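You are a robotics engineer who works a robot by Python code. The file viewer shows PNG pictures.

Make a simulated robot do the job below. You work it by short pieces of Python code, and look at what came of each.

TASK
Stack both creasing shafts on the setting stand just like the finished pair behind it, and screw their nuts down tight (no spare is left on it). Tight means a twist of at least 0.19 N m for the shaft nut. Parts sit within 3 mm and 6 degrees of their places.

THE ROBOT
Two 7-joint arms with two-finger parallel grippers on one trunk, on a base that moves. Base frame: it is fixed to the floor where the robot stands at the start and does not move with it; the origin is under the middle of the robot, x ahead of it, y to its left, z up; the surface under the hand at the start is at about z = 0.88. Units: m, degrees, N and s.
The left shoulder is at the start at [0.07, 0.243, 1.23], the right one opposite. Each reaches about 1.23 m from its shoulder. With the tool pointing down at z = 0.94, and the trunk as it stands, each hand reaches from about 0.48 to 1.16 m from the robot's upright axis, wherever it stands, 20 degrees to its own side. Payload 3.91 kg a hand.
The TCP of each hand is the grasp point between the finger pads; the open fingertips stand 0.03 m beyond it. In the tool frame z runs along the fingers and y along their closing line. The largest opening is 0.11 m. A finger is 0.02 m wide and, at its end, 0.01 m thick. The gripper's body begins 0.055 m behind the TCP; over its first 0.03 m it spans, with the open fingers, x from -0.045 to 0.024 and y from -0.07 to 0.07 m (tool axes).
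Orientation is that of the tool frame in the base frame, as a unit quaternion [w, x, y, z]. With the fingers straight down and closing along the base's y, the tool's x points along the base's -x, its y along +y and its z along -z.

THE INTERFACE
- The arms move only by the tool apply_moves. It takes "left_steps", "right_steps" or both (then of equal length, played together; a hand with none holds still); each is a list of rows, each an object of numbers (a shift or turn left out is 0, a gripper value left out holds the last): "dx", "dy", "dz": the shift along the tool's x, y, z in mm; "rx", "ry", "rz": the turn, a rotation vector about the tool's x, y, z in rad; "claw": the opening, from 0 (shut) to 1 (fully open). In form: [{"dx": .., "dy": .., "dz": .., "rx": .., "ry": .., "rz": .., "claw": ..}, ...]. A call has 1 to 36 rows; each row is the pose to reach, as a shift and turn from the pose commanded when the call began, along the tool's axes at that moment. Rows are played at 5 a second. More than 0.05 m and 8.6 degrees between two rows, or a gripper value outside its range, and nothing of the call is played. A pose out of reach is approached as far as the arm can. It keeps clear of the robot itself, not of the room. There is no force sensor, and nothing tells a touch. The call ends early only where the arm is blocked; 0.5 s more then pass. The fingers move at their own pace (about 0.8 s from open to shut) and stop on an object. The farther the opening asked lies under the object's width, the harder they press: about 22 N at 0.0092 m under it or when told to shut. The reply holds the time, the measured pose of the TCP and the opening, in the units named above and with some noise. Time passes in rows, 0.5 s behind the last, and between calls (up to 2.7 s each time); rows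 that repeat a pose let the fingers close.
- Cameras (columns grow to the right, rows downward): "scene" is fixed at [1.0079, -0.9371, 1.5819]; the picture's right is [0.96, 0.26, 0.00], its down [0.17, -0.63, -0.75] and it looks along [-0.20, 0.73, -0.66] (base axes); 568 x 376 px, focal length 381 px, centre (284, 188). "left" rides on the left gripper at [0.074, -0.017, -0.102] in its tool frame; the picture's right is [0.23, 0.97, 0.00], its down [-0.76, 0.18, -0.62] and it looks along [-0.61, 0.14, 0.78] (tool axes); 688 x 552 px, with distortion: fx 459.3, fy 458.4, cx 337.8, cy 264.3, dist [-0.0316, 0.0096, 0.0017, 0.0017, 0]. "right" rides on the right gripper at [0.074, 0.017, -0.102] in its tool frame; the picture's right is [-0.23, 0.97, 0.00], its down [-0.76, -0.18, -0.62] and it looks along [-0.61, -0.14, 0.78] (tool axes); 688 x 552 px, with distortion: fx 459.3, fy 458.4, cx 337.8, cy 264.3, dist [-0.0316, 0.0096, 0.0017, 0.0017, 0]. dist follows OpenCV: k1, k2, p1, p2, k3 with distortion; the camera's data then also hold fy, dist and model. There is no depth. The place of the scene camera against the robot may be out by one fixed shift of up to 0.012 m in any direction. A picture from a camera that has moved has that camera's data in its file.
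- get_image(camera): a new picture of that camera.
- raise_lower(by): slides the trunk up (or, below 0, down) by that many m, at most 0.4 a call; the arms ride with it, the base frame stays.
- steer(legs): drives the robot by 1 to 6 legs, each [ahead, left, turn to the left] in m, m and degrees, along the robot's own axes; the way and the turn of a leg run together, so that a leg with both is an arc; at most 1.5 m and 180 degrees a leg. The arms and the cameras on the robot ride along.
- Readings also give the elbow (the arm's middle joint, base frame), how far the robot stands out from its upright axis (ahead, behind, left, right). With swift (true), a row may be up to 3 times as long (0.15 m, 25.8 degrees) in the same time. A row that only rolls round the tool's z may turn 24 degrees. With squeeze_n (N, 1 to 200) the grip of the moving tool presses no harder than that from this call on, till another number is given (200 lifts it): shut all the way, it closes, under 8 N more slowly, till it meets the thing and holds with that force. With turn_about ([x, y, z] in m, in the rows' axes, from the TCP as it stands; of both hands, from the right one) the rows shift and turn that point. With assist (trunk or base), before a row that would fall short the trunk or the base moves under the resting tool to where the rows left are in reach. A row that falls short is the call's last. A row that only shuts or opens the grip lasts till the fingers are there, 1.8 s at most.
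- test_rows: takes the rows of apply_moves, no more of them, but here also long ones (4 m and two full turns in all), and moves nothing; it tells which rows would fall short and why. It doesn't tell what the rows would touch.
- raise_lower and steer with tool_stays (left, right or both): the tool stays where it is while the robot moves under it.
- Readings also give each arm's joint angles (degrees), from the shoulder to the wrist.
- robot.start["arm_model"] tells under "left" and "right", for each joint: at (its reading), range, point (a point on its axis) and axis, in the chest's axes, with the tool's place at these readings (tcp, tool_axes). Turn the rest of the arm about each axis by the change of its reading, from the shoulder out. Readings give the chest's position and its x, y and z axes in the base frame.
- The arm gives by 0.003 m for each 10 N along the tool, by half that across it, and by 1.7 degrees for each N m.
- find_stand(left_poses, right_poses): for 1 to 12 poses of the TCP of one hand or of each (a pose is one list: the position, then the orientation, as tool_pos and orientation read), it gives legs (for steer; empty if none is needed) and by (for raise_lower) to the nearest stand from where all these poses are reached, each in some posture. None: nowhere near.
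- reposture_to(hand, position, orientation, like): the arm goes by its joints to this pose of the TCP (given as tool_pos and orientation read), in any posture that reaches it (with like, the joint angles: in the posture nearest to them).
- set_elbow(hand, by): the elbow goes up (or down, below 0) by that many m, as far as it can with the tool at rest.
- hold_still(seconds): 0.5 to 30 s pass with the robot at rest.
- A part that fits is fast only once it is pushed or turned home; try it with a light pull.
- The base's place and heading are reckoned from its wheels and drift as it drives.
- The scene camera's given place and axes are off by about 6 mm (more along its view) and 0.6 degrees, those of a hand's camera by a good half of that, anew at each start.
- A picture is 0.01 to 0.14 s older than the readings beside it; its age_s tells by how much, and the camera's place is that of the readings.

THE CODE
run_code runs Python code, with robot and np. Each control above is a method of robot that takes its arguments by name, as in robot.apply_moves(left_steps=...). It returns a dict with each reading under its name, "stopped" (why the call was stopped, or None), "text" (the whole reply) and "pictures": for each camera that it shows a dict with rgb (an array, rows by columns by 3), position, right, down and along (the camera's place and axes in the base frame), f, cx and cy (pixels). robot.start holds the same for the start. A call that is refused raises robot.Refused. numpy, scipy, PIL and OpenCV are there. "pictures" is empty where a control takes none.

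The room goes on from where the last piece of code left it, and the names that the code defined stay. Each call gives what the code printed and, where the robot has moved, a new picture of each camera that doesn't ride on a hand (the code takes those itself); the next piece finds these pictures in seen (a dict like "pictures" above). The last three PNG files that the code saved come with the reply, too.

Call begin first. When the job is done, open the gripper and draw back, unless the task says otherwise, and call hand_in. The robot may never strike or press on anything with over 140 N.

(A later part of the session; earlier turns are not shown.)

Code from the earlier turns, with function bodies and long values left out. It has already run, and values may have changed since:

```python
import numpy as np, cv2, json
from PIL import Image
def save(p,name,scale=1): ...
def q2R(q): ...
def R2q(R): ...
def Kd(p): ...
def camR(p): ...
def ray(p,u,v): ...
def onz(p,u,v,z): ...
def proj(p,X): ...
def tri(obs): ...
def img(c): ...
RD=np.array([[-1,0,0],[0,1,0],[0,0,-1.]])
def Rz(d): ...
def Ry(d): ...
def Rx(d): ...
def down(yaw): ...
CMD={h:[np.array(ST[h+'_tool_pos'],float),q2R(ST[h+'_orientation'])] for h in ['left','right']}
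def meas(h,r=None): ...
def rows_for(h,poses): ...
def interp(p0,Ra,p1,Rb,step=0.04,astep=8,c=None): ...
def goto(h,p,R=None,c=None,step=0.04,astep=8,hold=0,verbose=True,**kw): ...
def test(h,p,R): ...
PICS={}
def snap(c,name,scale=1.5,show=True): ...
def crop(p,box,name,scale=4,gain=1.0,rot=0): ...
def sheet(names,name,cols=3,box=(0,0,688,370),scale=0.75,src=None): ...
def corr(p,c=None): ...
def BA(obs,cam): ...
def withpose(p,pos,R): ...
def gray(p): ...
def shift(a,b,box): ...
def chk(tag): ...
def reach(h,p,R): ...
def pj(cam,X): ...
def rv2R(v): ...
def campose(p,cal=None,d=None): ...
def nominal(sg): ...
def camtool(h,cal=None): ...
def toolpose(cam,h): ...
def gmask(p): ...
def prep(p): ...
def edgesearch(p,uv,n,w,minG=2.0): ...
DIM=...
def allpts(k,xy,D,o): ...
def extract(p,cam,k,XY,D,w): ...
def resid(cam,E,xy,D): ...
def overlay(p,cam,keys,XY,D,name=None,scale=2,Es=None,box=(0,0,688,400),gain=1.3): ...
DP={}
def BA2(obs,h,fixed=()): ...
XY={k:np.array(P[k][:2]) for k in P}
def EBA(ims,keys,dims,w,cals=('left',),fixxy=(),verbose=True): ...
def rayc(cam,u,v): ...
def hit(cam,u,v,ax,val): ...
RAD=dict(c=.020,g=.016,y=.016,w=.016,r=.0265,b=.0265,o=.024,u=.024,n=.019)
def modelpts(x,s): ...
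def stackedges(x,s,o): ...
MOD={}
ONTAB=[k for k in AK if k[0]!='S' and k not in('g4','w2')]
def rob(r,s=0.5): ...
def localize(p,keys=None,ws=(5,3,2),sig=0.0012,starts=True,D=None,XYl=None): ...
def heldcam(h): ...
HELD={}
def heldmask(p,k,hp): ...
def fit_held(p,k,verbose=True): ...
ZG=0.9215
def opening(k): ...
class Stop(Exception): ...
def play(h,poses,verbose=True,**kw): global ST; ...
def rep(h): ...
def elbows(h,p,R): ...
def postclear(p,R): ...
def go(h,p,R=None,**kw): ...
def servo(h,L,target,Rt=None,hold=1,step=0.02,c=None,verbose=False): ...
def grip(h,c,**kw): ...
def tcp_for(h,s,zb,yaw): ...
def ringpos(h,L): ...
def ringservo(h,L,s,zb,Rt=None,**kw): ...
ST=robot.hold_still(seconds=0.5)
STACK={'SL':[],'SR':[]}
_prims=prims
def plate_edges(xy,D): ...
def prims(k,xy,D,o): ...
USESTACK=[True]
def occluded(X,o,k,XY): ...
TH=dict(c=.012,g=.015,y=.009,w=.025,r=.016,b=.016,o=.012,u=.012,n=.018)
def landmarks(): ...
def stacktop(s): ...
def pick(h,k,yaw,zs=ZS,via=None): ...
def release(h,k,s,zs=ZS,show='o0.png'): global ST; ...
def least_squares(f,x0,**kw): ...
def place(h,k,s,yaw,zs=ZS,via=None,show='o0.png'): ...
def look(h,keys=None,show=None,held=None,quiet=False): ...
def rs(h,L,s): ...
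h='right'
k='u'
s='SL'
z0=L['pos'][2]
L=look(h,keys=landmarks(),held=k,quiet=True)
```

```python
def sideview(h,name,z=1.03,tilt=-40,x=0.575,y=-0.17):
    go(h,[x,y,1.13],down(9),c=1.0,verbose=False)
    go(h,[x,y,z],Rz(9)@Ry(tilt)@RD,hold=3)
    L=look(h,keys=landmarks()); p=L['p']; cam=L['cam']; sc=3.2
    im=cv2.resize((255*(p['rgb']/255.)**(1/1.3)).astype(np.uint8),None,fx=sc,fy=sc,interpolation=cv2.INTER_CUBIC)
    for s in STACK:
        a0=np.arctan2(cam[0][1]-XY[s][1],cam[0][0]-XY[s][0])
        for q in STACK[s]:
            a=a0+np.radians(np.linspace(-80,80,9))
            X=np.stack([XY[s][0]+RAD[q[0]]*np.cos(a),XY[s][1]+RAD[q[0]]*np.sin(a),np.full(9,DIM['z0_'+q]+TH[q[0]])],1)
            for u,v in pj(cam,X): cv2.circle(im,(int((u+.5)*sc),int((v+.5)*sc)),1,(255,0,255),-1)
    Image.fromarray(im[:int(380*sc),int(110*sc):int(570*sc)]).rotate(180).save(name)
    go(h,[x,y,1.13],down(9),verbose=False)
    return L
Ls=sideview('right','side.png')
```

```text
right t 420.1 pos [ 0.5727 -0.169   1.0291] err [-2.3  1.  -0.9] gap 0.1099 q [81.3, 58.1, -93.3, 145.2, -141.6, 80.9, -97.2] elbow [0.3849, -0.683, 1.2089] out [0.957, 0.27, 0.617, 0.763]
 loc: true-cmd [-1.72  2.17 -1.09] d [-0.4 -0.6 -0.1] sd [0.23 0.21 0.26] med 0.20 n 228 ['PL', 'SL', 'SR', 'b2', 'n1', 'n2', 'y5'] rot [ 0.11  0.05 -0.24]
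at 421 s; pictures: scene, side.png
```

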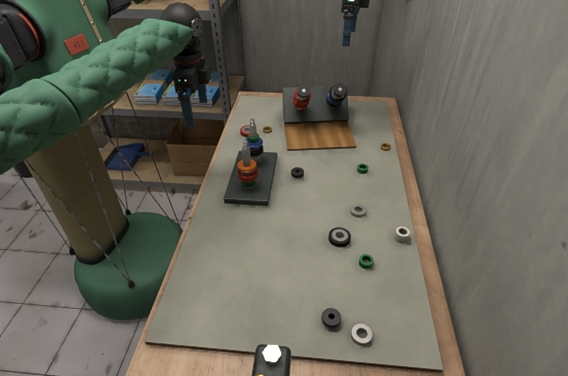

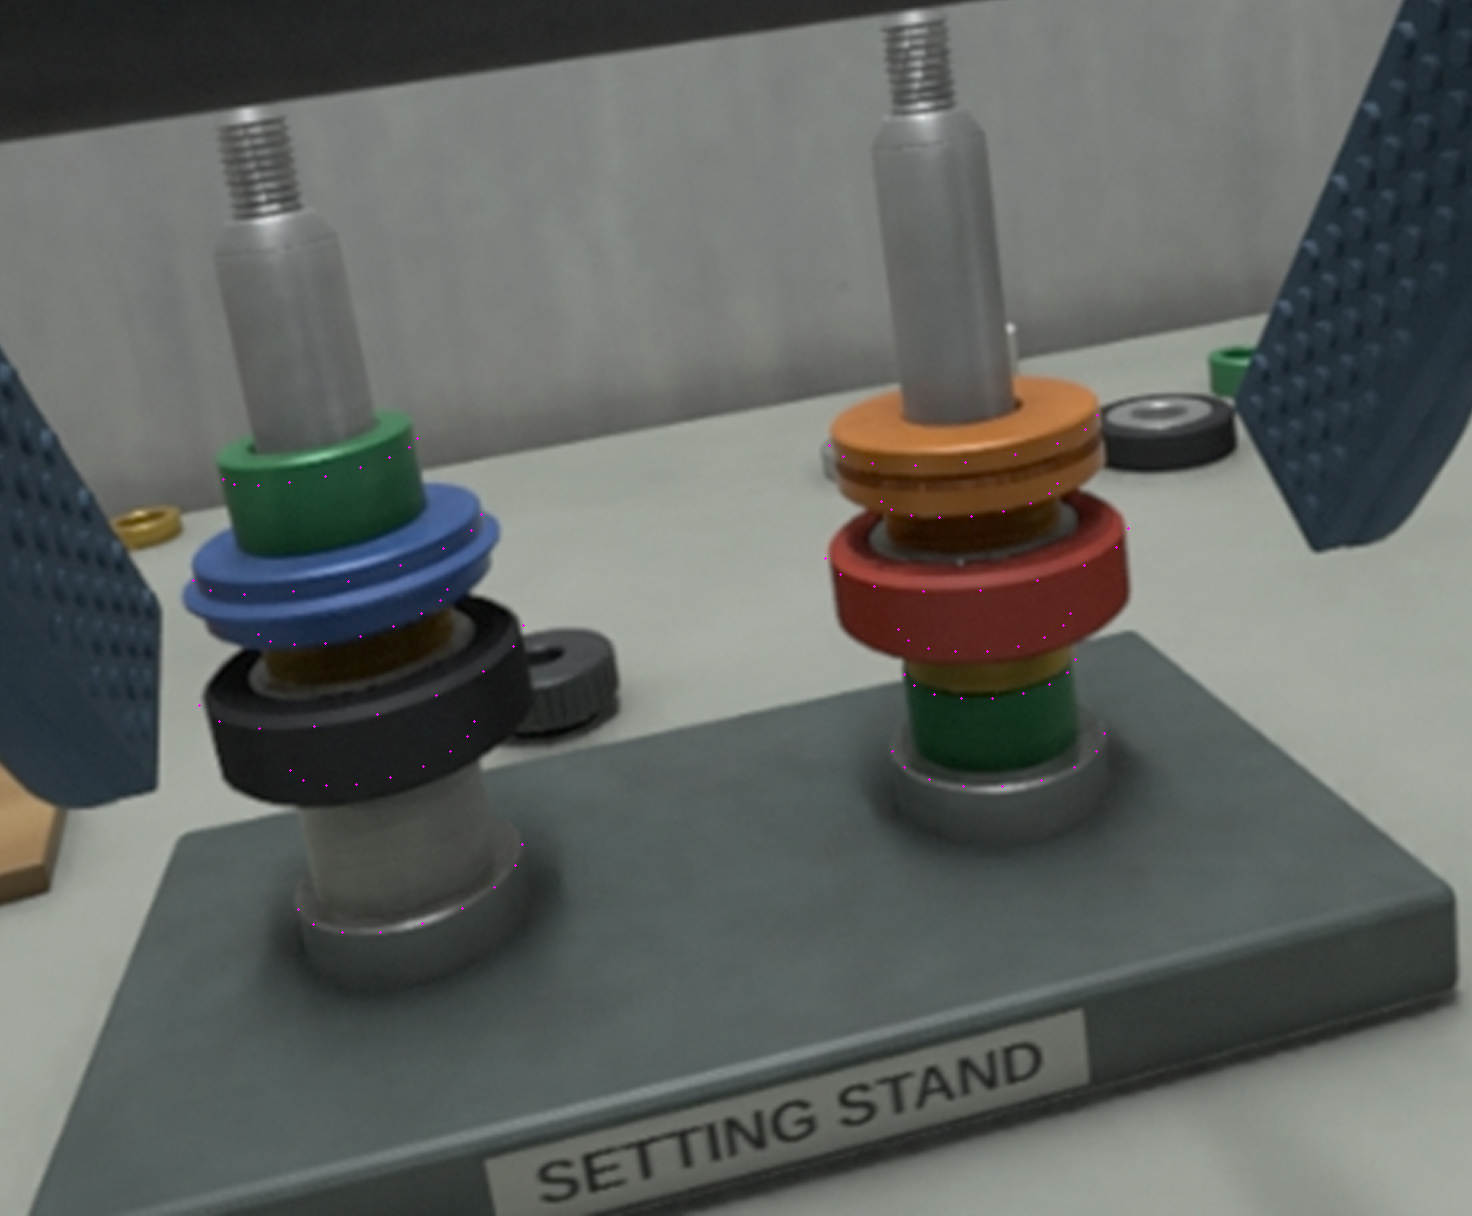

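```python
TH.update(y=.010,g=.016,w=.026)
for s in STACK:
    z=0.9130
    for q in STACK[s]: DIM['z0_'+q]=z; z+=TH[q[0]]
    DIM['zb'+s]=z; print(s,z)
pick('right','b2',0)
place('right','b2','SL',0,show='o0.png')
pick('right','g3',0)
place('right','g3','SR',0,show='o1.png')
```

```text
SL 1.0050000000000001
SR 0.9890000000000001
--- pick b2 right
right t 427.3 pos [ 0.9778 -0.3132  0.9543] err [ 0.5 -0.4 -0.7] gap 0.0731 q [83.0, 37.0, -89.5, 68.3, -94.4, 83.8, -148.5] elbow [0.5214, -0.5373, 1.2035] out [1.034, 0.27, 0.62, 0.621]
 loc: true-cmd [ 0.84 -0.42 -1.19] d [ 0.1 -0.2  0.1] sd [0.2  0.21 0.22] med 0.36 n 100 ['b2', 'c2'] rot [ 0.02 -0.11  0.01]
  at part [-0.33 -1.39  4.01] med 0.36
  at part [-1.    0.88  0.39] med 0.40
  gap 0.0533
--- place b2 SL
 held b2 [  0.96  -0.22 -28.88] med 0.69 n 60 change [ 0.02 -0.22  0.27]
 loc: true-cmd [-2.06  1.04 -2.69] d [-0.2  0.7  0.3] sd [0.27 0.33 0.2 ] med 0.17 n 76 ['PL', 'SR'] rot [-0.02  0.07 -0.04]
  ring-shaft [-2.07  0.81  7.58] sd [0.27 0.33 0.2 ] med 0.17 held [  1.   -0.2 -28.9]
  ring-shaft [ 0.64 -0.73  4.56] sd [0.27 0.34 0.2 ] med 0.20 held [  1.   -0.2 -28.9]
  ring-shaft [ -1.93   1.49 -13.45] sd [0.19 0.16 0.16] med 0.15 held [  1.   -0.2 -28.9]
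  ring-shaft [  0.77  -0.11 -13.04] sd [0.18 0.16 0.16] med 0.17 held [  0.9  -0.2 -28.6]
  ring-shaft [ -0.31  -0.2  -35.21] sd [0.17 0.16 0.13] med 0.15 held [  1.   -0.2 -29. ]
  ring-shaft [ -0.24  -0.08 -51.8 ] sd [0.2  0.15 0.16] med 0.18 held [  1.   -0.2 -29. ]
  stack SL ['c3', 'w1', 'b1', 'y4', 'u', 'g2', 'b2'] top 1.021
--- pick g3 right
right t 448.1 pos [ 1.0013 -0.0332  0.9533] err [-1.1 -2.2 -1.7] gap 0.0502 q [83.3, 14.8, -90.2, 57.8, -95.3, 84.4, -136.8] elbow [0.5966, -0.3441, 1.2042] out [1.059, 0.27, 0.623, 0.427]
 loc: true-cmd [-1.28 -0.65 -1.61] d [ 0.5 -0.5 -0.9] sd [0.2  0.22 0.25] med 0.17 n 58 ['g3', 'y5'] rot [-0.29 -0.24  0.02]
  at part [0.64 0.98 4.57] med 0.16
  at part [ 0.32 -0.36  0.11] med 0.19
  gap 0.03
--- place g3 SR
 held g3 [  0.11  -0.37 -28.88] med 0.08 n 37 change [ 0.42 -0.37 -0.  ]
 loc: true-cmd [-1.92  1.71 -3.24] d [ 0.9 -0.3 -0.2] sd [0.16 0.17 0.27] med 0.17 n 147 ['PL', 'SL', 'SR', 'n1'] rot [0.11 0.04 0.04]
  ring-shaft [-1.52  1.4   6.76] sd [0.16 0.17 0.27] med 0.17 held [  0.1  -0.4 -28.9]
  ring-shaft [-0.69  0.5   4.31] sd [0.2  0.18 0.38] med 0.20 held [  0.1  -0.4 -28.8]
  ring-shaft [  0.65  -0.53 -11.42] sd [0.12 0.15 0.22] med 0.15 held [ -0.   -0.4 -28.7]
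  ring-shaft [ -0.47  -0.41 -35.54] sd [0.29 0.19 0.35] med 0.12 held [  0.   -0.4 -28.8]
  ring-shaft [ -0.29  -0.51 -69.24] sd [0.38 0.32 0.36] med 0.12 held [  0.   -0.4 -28.8]
  stack SR ['c1', 'g1', 'y1', 'r1', 'y2', 'o', 'g3'] top 1.005
at 465 s; pictures: scene, o0.png, o1.png
```

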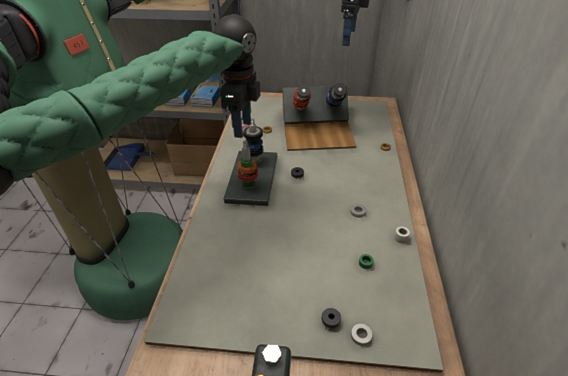

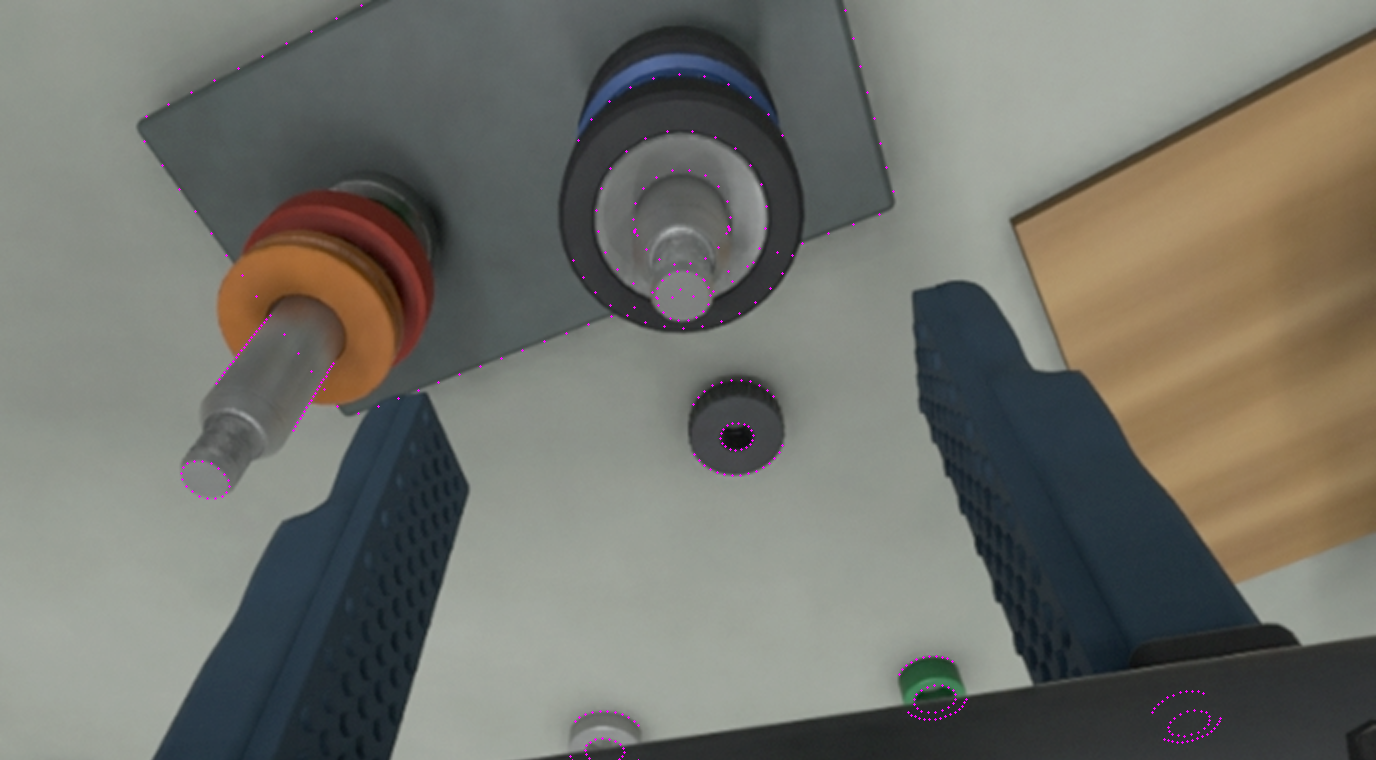

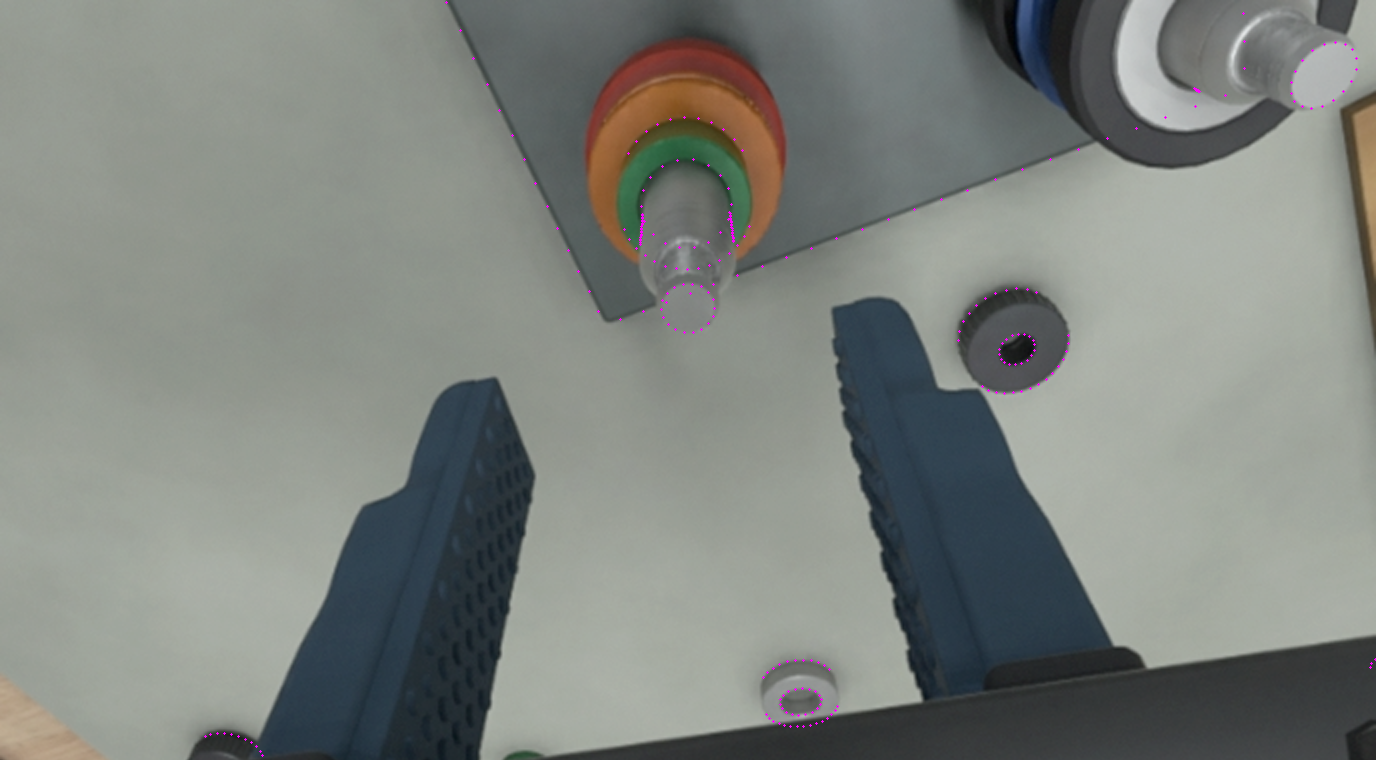

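```python
go('right',[0.60,0.0,1.13],down(10))
if ST['right_elbow'][2]<1.29:
    ST=robot.set_elbow(hand='right',by=0.03); print(ST['right_elbow'])
pick('right','r2',10)
place('right','r2','SR',0,via=[(0.61,-0.1)],show='o0.png')
go('right',[0.62,0.0,1.135],down(30))
assert ST['right_elbow'][2]>1.28
pick('right','y3',30,zs=1.135)
place('right','y3','SL',0,zs=1.135,show='o1.png')
```

```text
right t 467.4 pos [0.5966 0.0017 1.1299] err [-3.4  1.7 -0.1] gap 0.0499 q [93.5, 31.7, -85.4, 121.8, -84.9, 94.0, -99.3] elbow [0.5488, -0.4974, 1.2871] out [0.957, 0.27, 0.62, 0.572]
[0.5488, -0.4965, 1.3052]
--- pick r2 right
right t 472.3 pos [0.6096 0.0785 0.9538] err [ 0.3  0.5 -1.2] gap 0.0732 q [86.2, 22.7, -97.4, 114.5, -97.7, 83.6, -97.2] elbow [0.5818, -0.4159, 1.2167] out [0.957, 0.27, 0.62, 0.491]
 loc: true-cmd [ 0.76  1.71 -2.52] d [ 1.  -0.1 -0.3] sd [0.19 0.21 0.26] med 0.25 n 110 ['r2', 'y3'] rot [-0.3  -0.11 -0.33]
  at part [-0.86 -0.13  3.71] med 0.40
  at part [-0.28  0.08 -0.15] med 0.44
  gap 0.0534
--- place r2 SR
 held r2 [ -0.12  -0.37 -28.06] med 0.68 n 63 change [-0.43 -0.37  0.56]
 loc: true-cmd [-1.73  1.46 -1.3 ] d [-0.3 -0.2  0. ] sd [0.28 0.35 0.48] med 0.48 n 52 ['PL', 'SL'] rot [-0.1  -0.05 -0.16]
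  ring-shaft [-2.14  1.04  9.25] sd [0.28 0.35 0.48] med 0.48 held [ -0.1  -0.4 -28.1]
Traceback (most recent call last):
  File "code51", line 6, in <module>
    place('right','r2','SR',0,via=[(0.61,-0.1)],show='o0.png')
    ~~~~~^^^^^^^^^^^^^^^^^^^^^^^^^^^^^^^^^^^^^^^^^^^^^^^^^^^^^
  File "code40", line 10, in place
    assert L['info']['med']<0.4 and L['p']['heldmed']<0.8
           ^^^^^^^^^^^^^^^^^^^^^^^^^^^^^^^^^^^^^^^^^^^^^^
AssertionError
at 482 s; pictures: scene
```

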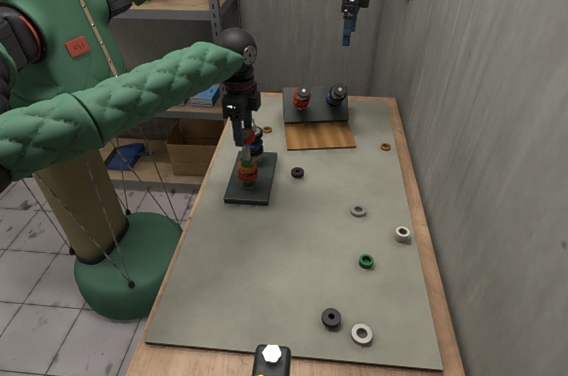

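```python
h='right';k='r2';s='SR';yaw=35
go(h,tcp_for(h,s,DIM['ztop']+0.012,yaw),down(yaw),hold=2)
L=look(h,keys=landmarks(),held=k,show='o0.png'); e=rs(h,L,s)
```

```text
right t 483.9 pos [ 0.7085 -0.2021  1.0991] err [-1.6  1.5 -1.1] gap 0.0534 q [94.7, 50.0, -89.6, 114.0, -86.3, 92.3, -150.9] elbow [0.4406, -0.6356, 1.2742] out [0.957, 0.27, 0.616, 0.713]
 held r2 [  0.04  -0.19 -28.38] med 0.53 n 61 change [ 0.17  0.18 -0.32]
 loc: true-cmd [-0.83  1.68 -2.06] d [ 0.6  0.5 -0.6] sd [0.25 0.34 0.2 ] med 0.08 n 74 ['PL', 'SL'] rot [-0.19 -0.03 -0.01]
  ring-shaft [-0.78  1.83  9.62] sd [0.25 0.34 0.2 ] med 0.08 held [  0.   -0.2 -28.4]
at 484 s; pictures: scene, o0.png
```

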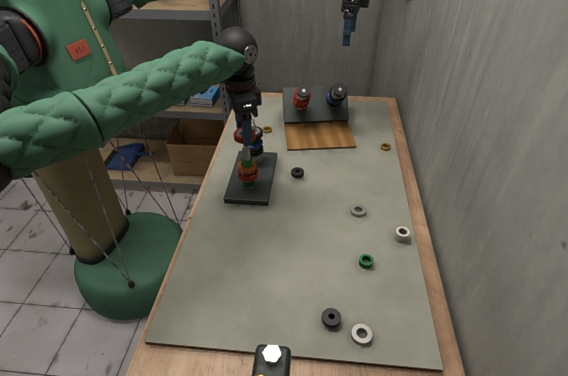

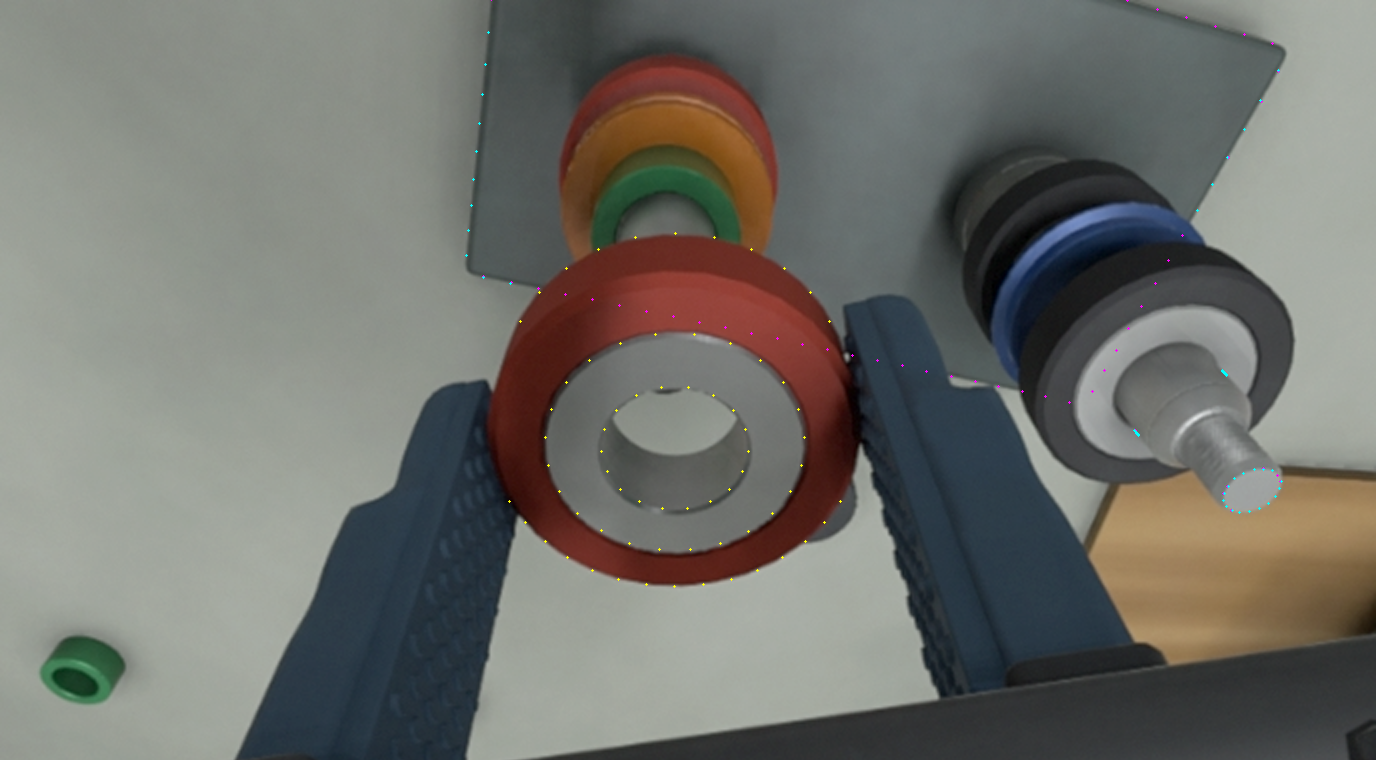

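```python
XY['g4']=hit(campose(PICS['w4'],None,DP['w4']),357/1.1-.5,(1093-814)/1.1-.5,2,0.9075)[:2]; print(XY['g4'])
USESTACK[0]=False
for w in (3,2):
    EE=[(n,extract(PICS[n],campose(PICS[n],None,DP[n]),'g4',XY,DIM,w)) for n in('w2','w3','w4','w5')]
    r=least_squares(lambda x: np.concatenate([rob(resid(campose(PICS[n],None,DP[n]),E,x,DIM)) for n,E in EE if E]),XY['g4'],x_scale=0.001); XY['g4']=r.x; print(r.x,np.median(np.abs(r.fun)))
USESTACK[0]=True; ONTAB.append('g4')
_prims0=_prims
def _prims(k,xy,D,o):
    if k[0]=='S' and D.get('zb'+k,0)>1.012: D=dict(D); D['zb'+k]=1.1
    return _prims0(k,xy,D,o)
place('right','r2','SR',35,show='o0.png')
go('right',[0.62,0.0,1.135],down(30))
assert ST['right_elbow'][2]>1.28
pick('right','y3',30,zs=1.135)
place('right','y3','SL',0,zs=1.135,show='o1.png')
```

```text
[ 1.0462 -0.3706]
[ 1.0462 -0.3704] 0.22290976061445236
[ 1.0462 -0.3704] 0.21230378005092804
--- place r2 SR
 held r2 [  0.05  -0.21 -28.43] med 0.56 n 59 change [ 0.01 -0.02 -0.05]
 loc: true-cmd [-1.01  1.48 -0.87] d [ 0.8  0.3 -0.5] sd [0.19 0.35 0.21] med 0.15 n 79 ['PL', 'SL', 'g4'] rot [-0.18  0.01 -0.11]
  ring-shaft [-1.    1.38  9.08] sd [0.19 0.35 0.21] med 0.15 held [  0.1  -0.2 -28.4]
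  ring-shaft [-0.84  0.28  3.92] sd [0.18 0.34 0.2 ] med 0.14 held [  0.1  -0.1 -28.5]
  ring-shaft [  0.63  -0.02 -12.17] sd [0.11 0.15 0.14] med 0.14 held [  0.   -0.2 -28.4]
  ring-shaft [  0.15   0.26 -38.73] sd [0.19 0.17 0.23] med 0.18 held [ -0.   -0.2 -28.3]
  ring-shaft [  0.01   0.28 -50.93] sd [0.22 0.16 0.23] med 0.18 held [ -0.   -0.2 -28.5]
  stack SR ['c1', 'g1', 'y1', 'r1', 'y2', 'o', 'g3', 'r2'] top 1.021
right t 493.5 pos [0.6193 0.0032 1.1334] err [-0.7  3.2 -1.6] gap 0.0734 q [95.9, 31.5, -87.1, 119.0, -83.7, 92.9, -122.1] elbow [0.5474, -0.4939, 1.3021] out [0.957, 0.27, 0.62, 0.569]
--- pick y3 right
right t 498.0 pos [0.6676 0.1041 0.9545] err [-0.5 -2.4 -0.5] gap 0.0504 q [86.7, 19.5, -96.6, 106.1, -96.1, 83.6, -122.7] elbow [0.5893, -0.3914, 1.2121] out [0.957, 0.27, 0.62, 0.46]
 loc: true-cmd [-1.5  -1.38 -1.61] d [ 0.1  0.  -0.2] sd [0.3  0.23 0.52] med 0.18 n 44 ['y3'] rot [-0.22 -0.33 -0.15]
  at part [0.95 1.51 3.2 ] med 0.10
  at part [-0.58 -0.55 -0.19] med 0.10
  gap 0.0294
--- place y3 SL
 held y3 [  0.39  -0.24 -28.19] med 0.22 n 34 change [-0.54 -0.24  0.38]
 loc: true-cmd [-3.79  2.95 -3.25] d [ 0.3 -0.4 -0.2] sd [0.3  0.34 0.2 ] med 0.10 n 40 ['PL', 'SR'] rot [-0.31 -0.04 -0.09]
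  ring-shaft [-4.31  2.55  7.13] sd [0.3  0.34 0.2 ] med 0.10 held [  0.4  -0.2 -28.2]
  ring-shaft [ 0.99 -0.38  4.44] sd [0.28 0.34 0.2 ] med 0.11 held [  0.3  -0.3 -28.2]
  ring-shaft [  0.83   0.7  -11.09] sd [0.16 0.16 0.16] med 0.12 held [  0.2  -0.2 -27.9]
  ring-shaft [ -0.04  -0.43 -36.05] sd [0.17 0.16 0.15] med 0.11 held [ -0.1  -0.3 -27.9]
  stack SL ['c3', 'w1', 'b1', 'y4', 'u', 'g2', 'b2', 'y3'] top 1.031
at 512 s; pictures: scene, o0.png, o1.png
```

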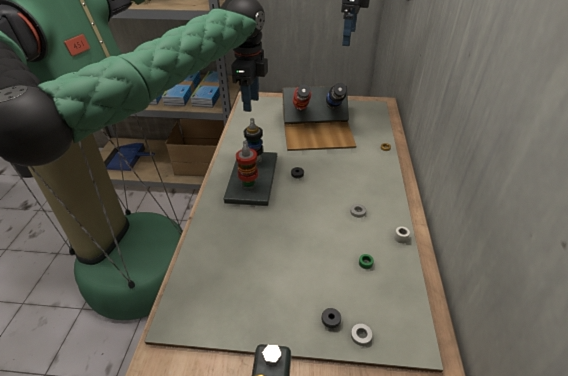

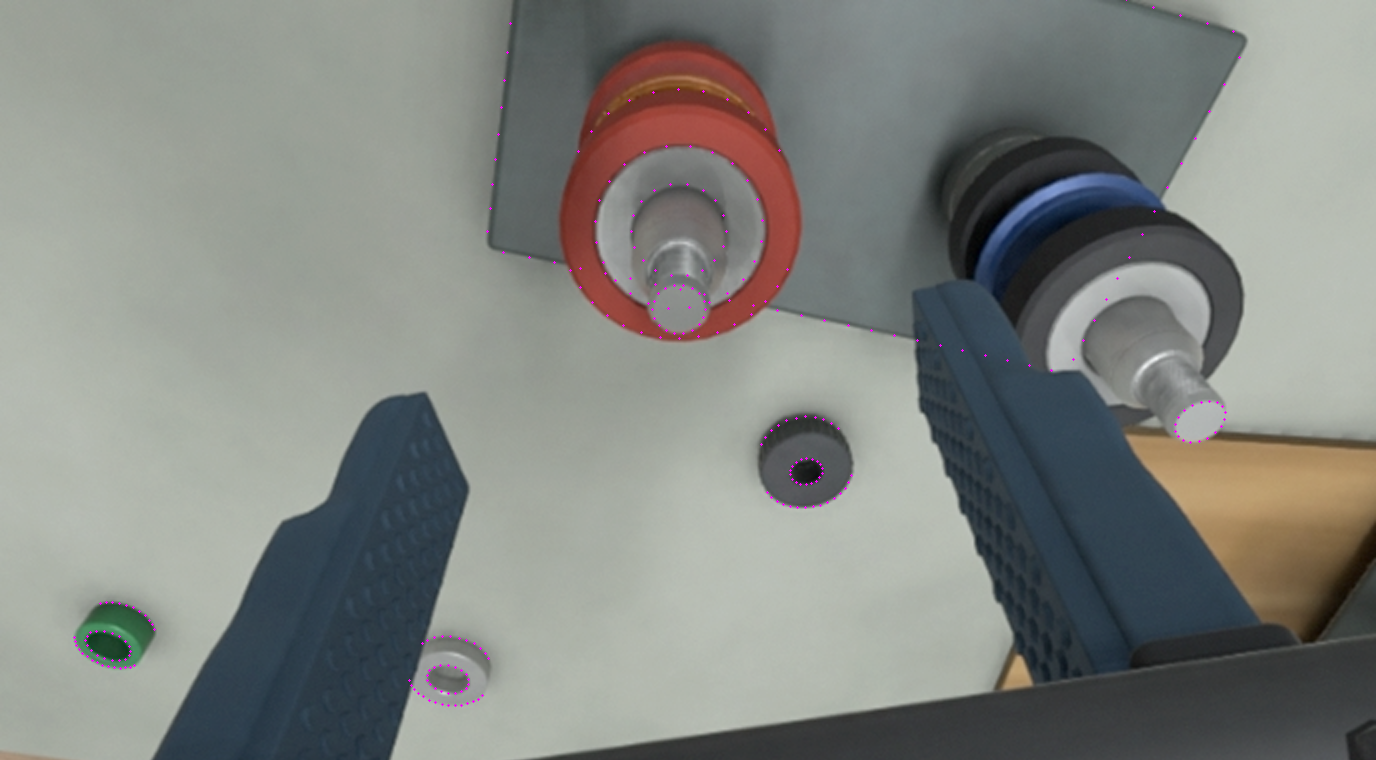

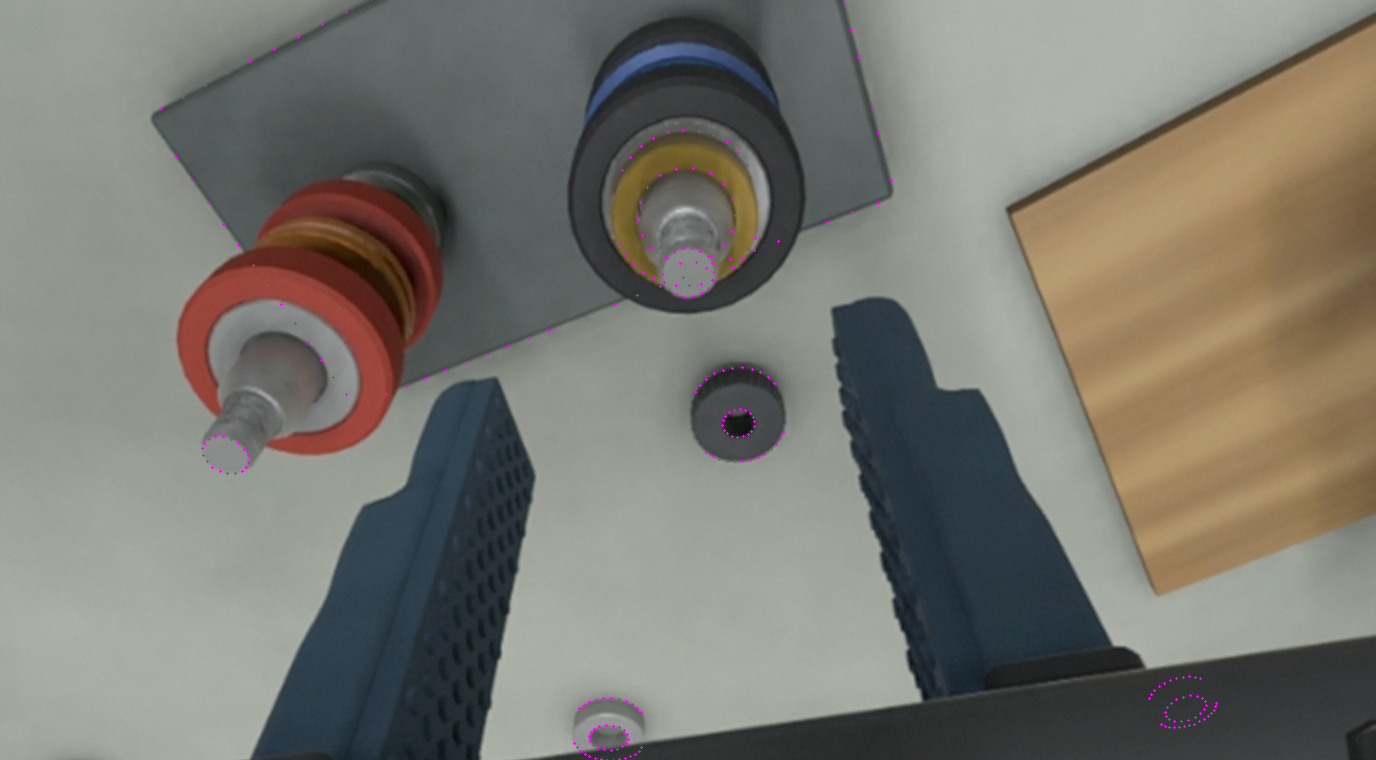

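```python
pick('right','c2',0)
place('right','c2','SL',0,show='o0.png')
go('right',[0.72,-0.50,1.14],down(0))
def segdist(a,b,p):
    t=np.clip((p-a)@(b-a)/((b-a)@(b-a)),0,1); return np.linalg.norm(a+t*(b-a)-p)
def modelclear(h):
    p,R=meas(h); W=p-R[:,2]*0.19; E=np.array(ST[h+'_elbow'])
    return [round(segdist(W,E,modelpts(MOD[s],s)[0]+modelpts(MOD[s],s)[1]*z)-r,3) for s in MOD for z,r in((0.145,0.02),(0.1,0.028))]
go('left',[*XY['y5'],1.15],down(25),c=opening('y5'))
print(reach('left',[*XY['y5'],ZG],down(25)))
go('left',[*XY['y5'],1.0],down(25),hold=1); print(modelclear('left'))
L=look('left',keys=landmarks(),show='o1.png')
```

```text
--- pick c2 right
right t 517.8 pos [ 1.0078 -0.2073  0.9573] err [-2.2  0.8  2.3] gap 0.0579 q [85.7, 27.6, -92.3, 62.4, -92.0, 83.6, -145.0] elbow [0.5629, -0.4617, 1.2074] out [1.065, 0.27, 0.619, 0.544]
 loc: true-cmd [-1.61  1.02  1.2 ] d [ 1.5  0.3 -0.5] sd [0.22 0.21 0.29] med 0.21 n 68 ['c2', 'g4'] rot [-0.   -0.23 -0.11]
  at part [-0.32 -0.85  3.99] med 0.16
  at part [0.53 0.87 0.3 ] med 0.19
  gap 0.0391
--- place c2 SL
 held c2 [ -0.43  -0.29 -28.65] med 0.16 n 31 change [-0.03 -0.29  0.41]
 loc: true-cmd [-1.53  1.37 -3.22] d [-0.3 -1.  -1.1] sd [0.29 0.34 0.21] med 0.06 n 38 ['PL', 'SR'] rot [-0.02 -0.18 -0.09]
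  ring-shaft [-1.47  1.07  7.19] sd [0.29 0.34 0.21] med 0.06 held [ -0.4  -0.3 -28.6]
  ring-shaft [-0.17  0.45  4.37] sd [0.28 0.34 0.2 ] med 0.12 held [ -0.4  -0.2 -28.6]
  ring-shaft [ -0.5   -0.05 -10.44] sd [0.17 0.16 0.17] med 0.13 held [ -0.5  -0.2 -28.5]
  ring-shaft [  0.02  -0.49 -27.58] sd [0.17 0.18 0.15] med 0.13 held [ -0.5  -0.2 -28.5]
  stack SL ['c3', 'w1', 'b1', 'y4', 'u', 'g2', 'b2', 'y3', 'c2'] top 1.043
right t 535.1 pos [ 0.7164 -0.499   1.14  ] err [-3.6  1.   0. ] gap 0.0581 q [93.5, 71.5, -84.8, 105.6, -87.0, 97.4, -145.7] elbow [0.2738, -0.7457, 1.2701] out [0.957, 0.27, 0.616, 0.83]
left t 537.6 pos [1.0632 0.0984 1.1502] err [ 2.3 -4.6  0.2] gap 0.0501 q [101.2, 12.6, -105.0, 44.2, 106.3, -88.6, 55.0] elbow [0.5969, 0.3232, 1.3438] out [1.115, 0.27, 0.414, 0.832]
True
left t 539.3 pos [1.0586 0.1017 1.0009] err [-2.3 -1.3  0.9] gap 0.0501 q [93.1, 13.5, -106.3, 46.3, 102.9, -80.2, 56.3] elbow [0.6054, 0.3316, 1.2697] out [1.117, 0.27, 0.424, 0.832]
[np.float64(0.182), np.float64(0.191), np.float64(0.134), np.float64(0.156)]
 loc: true-cmd [-2.96 -0.63  0.22] d [1.3 0.5 0.3] sd [0.33 0.32 0.75] med 0.28 n 44 ['y5'] rot [-0.04 -0.03 -0.17]
at 539 s; pictures: scene, o0.png, o1.png
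```

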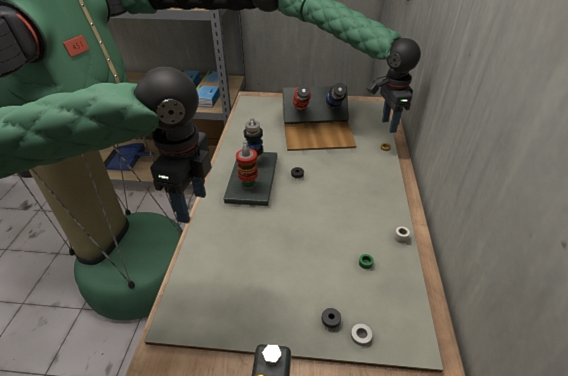

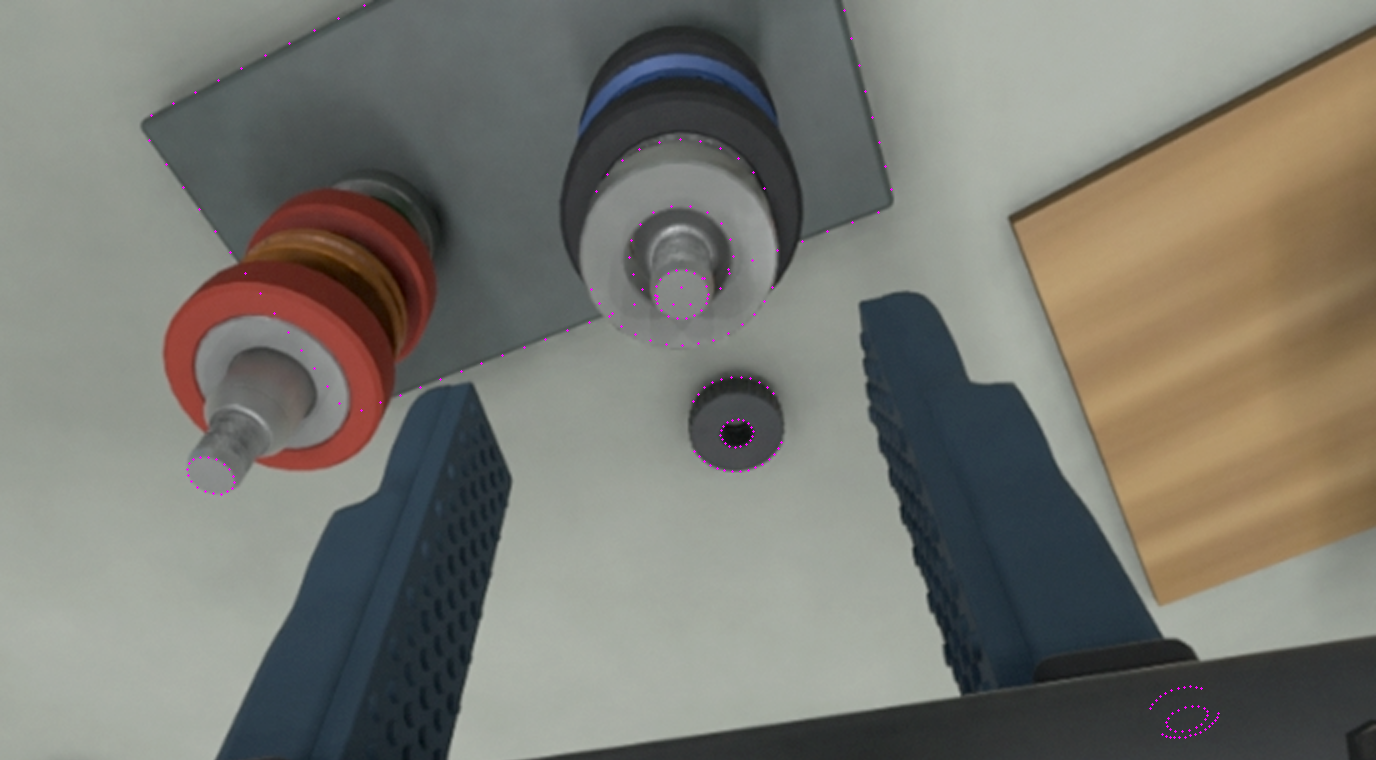

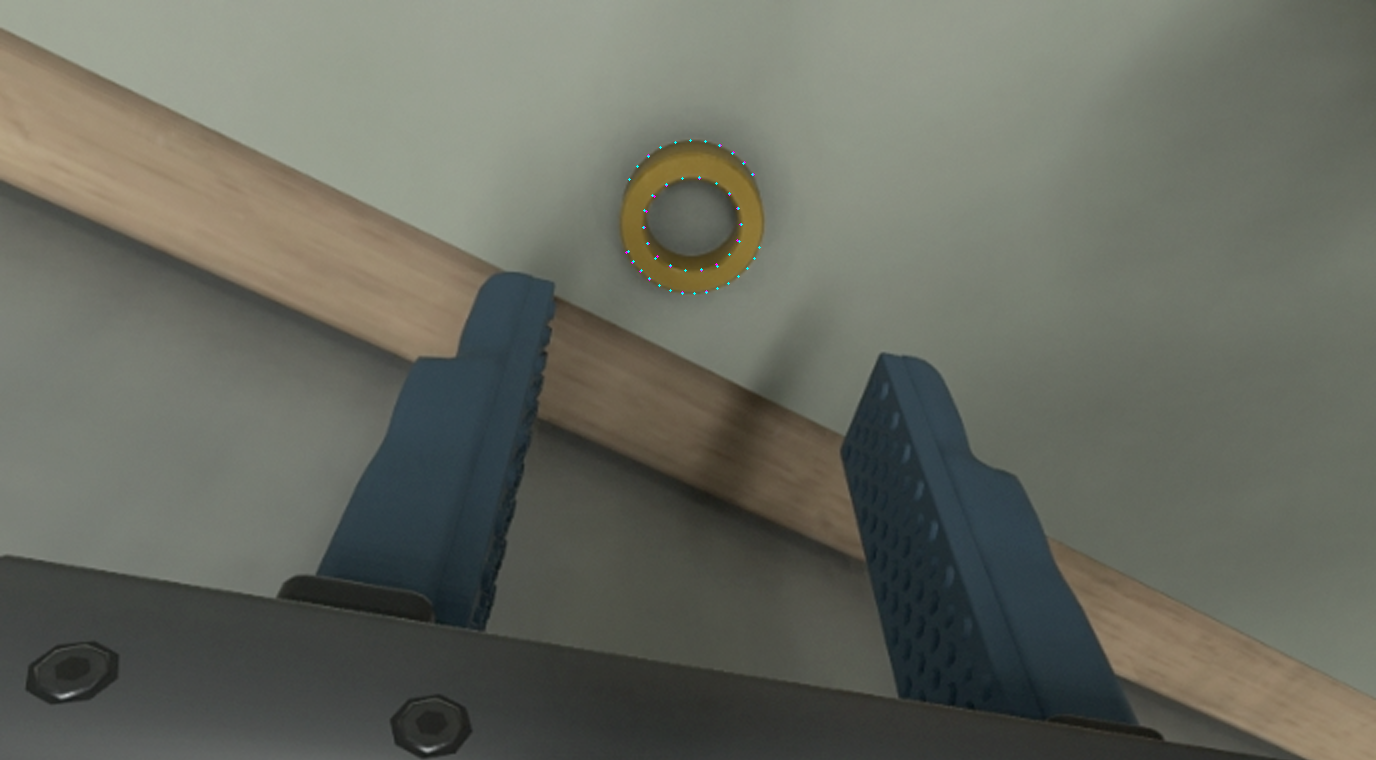

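```python
pick('left','y5',25,zs=1.14)
place('left','y5','SR',25,zs=1.135,via=[(0.95,-0.1)],show='o0.png')
```

```text
--- pick y5 left
left t 543.6 pos [1.0593 0.1029 0.9567] err [-1.6 -0.1  1.7] gap 0.0501 q [90.1, 12.9, -105.5, 44.7, 101.0, -78.5, 55.7] elbow [0.603, 0.3275, 1.2443] out [1.118, 0.27, 0.417, 0.832]
 loc: true-cmd [-2.11  0.18  1.17] d [1.2 0.8 0.1] sd [0.28 0.28 0.56] med 0.31 n 44 ['y5'] rot [-0.06 -0.04 -0.24]
  at part [ 0.05 -0.46  3.84] med 0.22
  at part [ 0.21 -0.28  0.08] med 0.19
  gap 0.0285
--- place y5 SR
 held y5 [  0.39   0.24 -28.54] med 0.31 n 34 change [0.44 0.24 0.29]
 loc: true-cmd [-2.56 -1.04  1.14] d [ 0.4 -0.6 -0.6] sd [0.26 0.36 0.23] med 0.11 n 67 ['PL', 'SL', 'n1'] rot [ 0.07  0.17 -0.12]
  ring-shaft [-2.35 -0.6  11.44] sd [0.26 0.36 0.23] med 0.11 held [  0.4   0.2 -28.5]
  ring-shaft [0.14 1.   3.04] sd [0.24 0.36 0.21] med 0.10 held [  0.4   0.2 -28.6]
  ring-shaft [  0.55   0.44 -11.41] sd [0.15 0.16 0.18] med 0.14 held [  0.4   0.2 -28.5]
  ring-shaft [ -0.36   0.37 -37.04] sd [0.21 0.19 0.28] med 0.14 held [  0.2   0.2 -28.2]
  stack SR ['c1', 'g1', 'y1', 'r1', 'y2', 'o', 'g3', 'r2', 'y5'] top 1.031
at 559 s; pictures: scene, o0.png
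```

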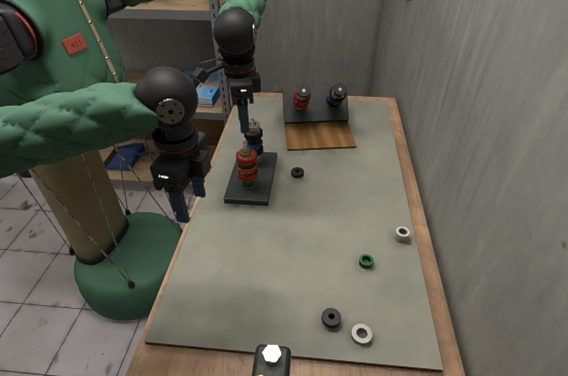

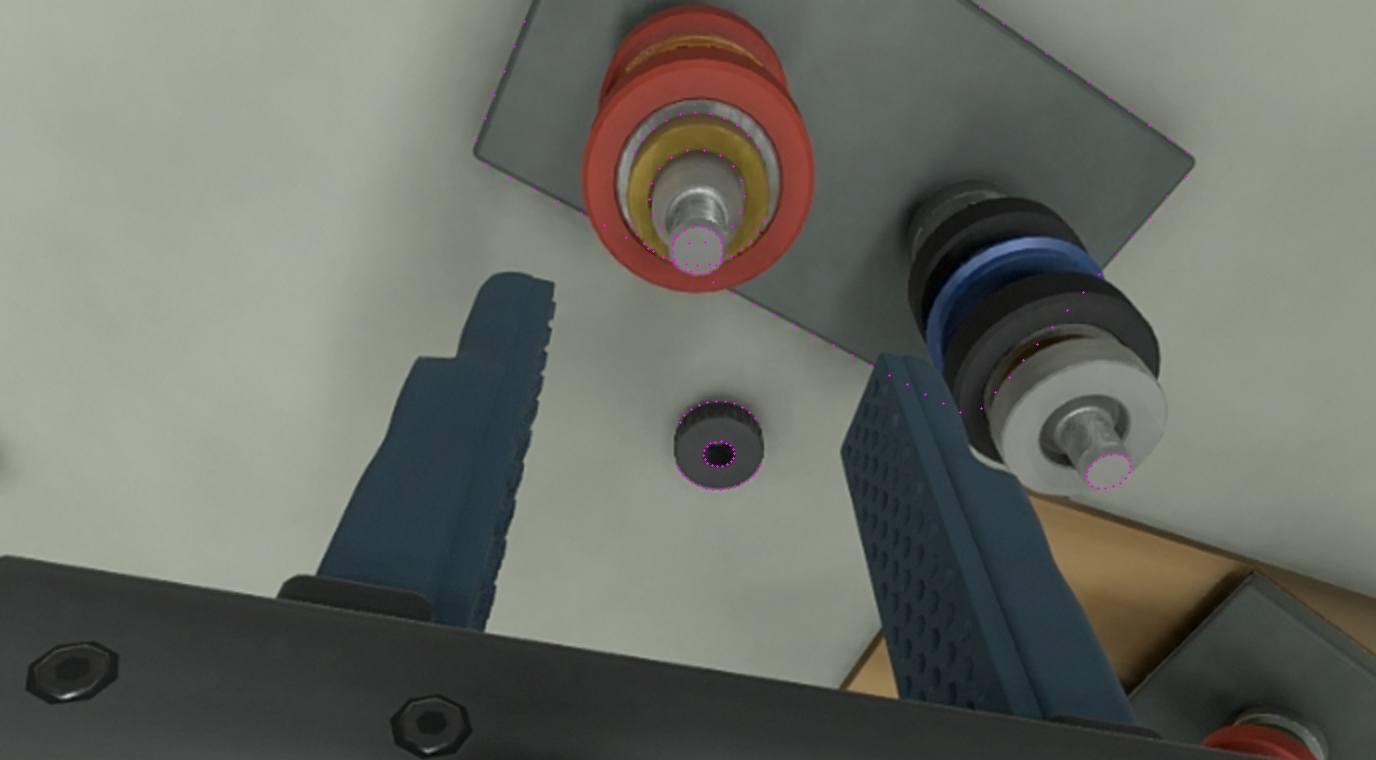

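```python
go('left',[0.88,0.12,1.22],down(0))
print(reach('right',[*XY['c4'],1.05],down(-15)),reach('right',[*XY['c4'],ZG],down(-15)))
print(robot.find_stand(right_poses=[[*XY['c4'],ZG,*R2q(down(-15))],[*XY['c4'],1.0,*R2q(down(-15))]])['text'])
```

```text
left t 561.6 pos [0.8767 0.1221 1.2208] err [-3.3  2.1  0.8] gap 0.0499 q [108.8, 31.8, -101.1, 85.0, 105.8, -89.9, 51.7] elbow [0.529, 0.4963, 1.4016] out [0.933, 0.27, 0.586, 0.83]
True True
legs: [[0.225, 0.0, 0.0]]
by: 0.0
at 562 s; pictures: scene
```

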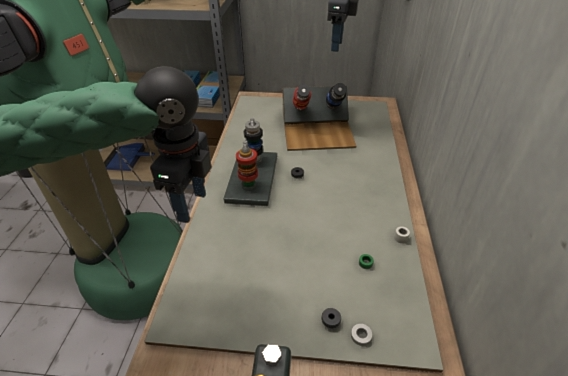

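```python
go('right',[0.95,-0.52,1.09],down(-15))
pick('right','c4',-15,zs=1.05)
go('right',[0.88,-0.45,1.13],down(0))
place('right','c4','SR',35,show='o0.png')
Ls=sideview('right','side.png',z=1.05,x=0.565)
```

```text
right t 563.4 pos [ 0.9446 -0.5223  1.0914] err [-5.4 -2.3  1.4] gap 0.0581 q [91.1, 50.1, -87.7, 68.1, -91.0, 92.8, -147.2] elbow [0.4443, -0.6347, 1.267] out [0.994, 0.27, 0.586, 0.717]
--- pick c4 right
right t 567.5 pos [ 1.0509 -0.5462  0.955 ] err [-4.2  0.7  0. ] gap 0.0581 q [83.4, 33.2, -87.6, 33.4, -92.2, 83.8, -164.8] elbow [0.5386, -0.508, 1.208] out [1.099, 0.27, 0.587, 0.607]
 loc: true-cmd [-4.6   1.44  0.71] d [0.2 0.4 0.1] sd [0.22 0.21 0.37] med 0.15 n 58 ['c4', 'n2'] rot [ 0.05 -0.16  0.  ]
  at part [-0.58 -0.76  3.2 ] med 0.21
  at part [0.29 0.34 0.06] med 0.19
  gap 0.0368
right t 574.3 pos [ 0.8799 -0.4503  1.1311] err [-0.1 -0.3  1.1] gap 0.0368 q [91.8, 54.2, -84.9, 83.7, -90.1, 96.0, -150.1] elbow [0.4144, -0.6593, 1.2768] out [0.935, 0.27, 0.586, 0.745]
--- place c4 SR
 held c4 [ -0.48  -0.32 -29.08] med 0.15 n 35 change [-0.28 -0.32 -0.26]
 loc: true-cmd [-2.12  2.32 -2.54] d [-0.2  0.1  0.4] sd [0.18 0.34 0.21] med 0.14 n 97 ['PL', 'SL', 'n1', 'g4'] rot [-0.28 -0.11 -0.28]
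  ring-shaft [-2.11  1.75  7.2 ] sd [0.18 0.34 0.21] med 0.14 held [ -0.5  -0.3 -29.1]
  ring-shaft [-1.2  -1.58  4.25] sd [0.17 0.33 0.19] med 0.10 held [ -0.5  -0.2 -29.1]
  ring-shaft [0.98 1.24 4.03] sd [0.17 0.33 0.2 ] med 0.13 held [ -0.4  -0.3 -29.2]
  ring-shaft [ -0.45  -0.52 -11.76] sd [0.11 0.15 0.14] med 0.18 held [ -0.5  -0.3 -29.2]
  ring-shaft [  0.44   0.43 -26.34] sd [0.18 0.17 0.27] med 0.15 held [ -0.5  -0.4 -29.2]
  stack SR ['c1', 'g1', 'y1', 'r1', 'y2', 'o', 'g3', 'r2', 'y5', 'c4'] top 1.043
right hand would fall short: row 3 (row 3: joint 4 at its end (1 is at the shoulder); short by 0.011 m and 6.0 degrees; the last pose is in reach with the trunk moved by 0.1 m; with assist the robot looks for a place from which the rows are in reach)
Traceback (most recent call last):
  File "code57", line 6, in <module>
    Ls=sideview('right','side.png',z=1.05,x=0.565)
  File "code49", line 4, in sideview
    go(h,[x,y,z],Rz(9)@Ry(tilt)@RD,hold=3)
    ~~^^^^^^^^^^^^^^^^^^^^^^^^^^^^^^^^^^^^
  File "code28", line 19, in go
    if not reach(h,p,R): raise Exception('not in reach')
                         ^^^^^^^^^^^^^^^^^^^^^^^^^^^^^^^
Exception: not in reach
at 585 s; pictures: scene, o0.png
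```

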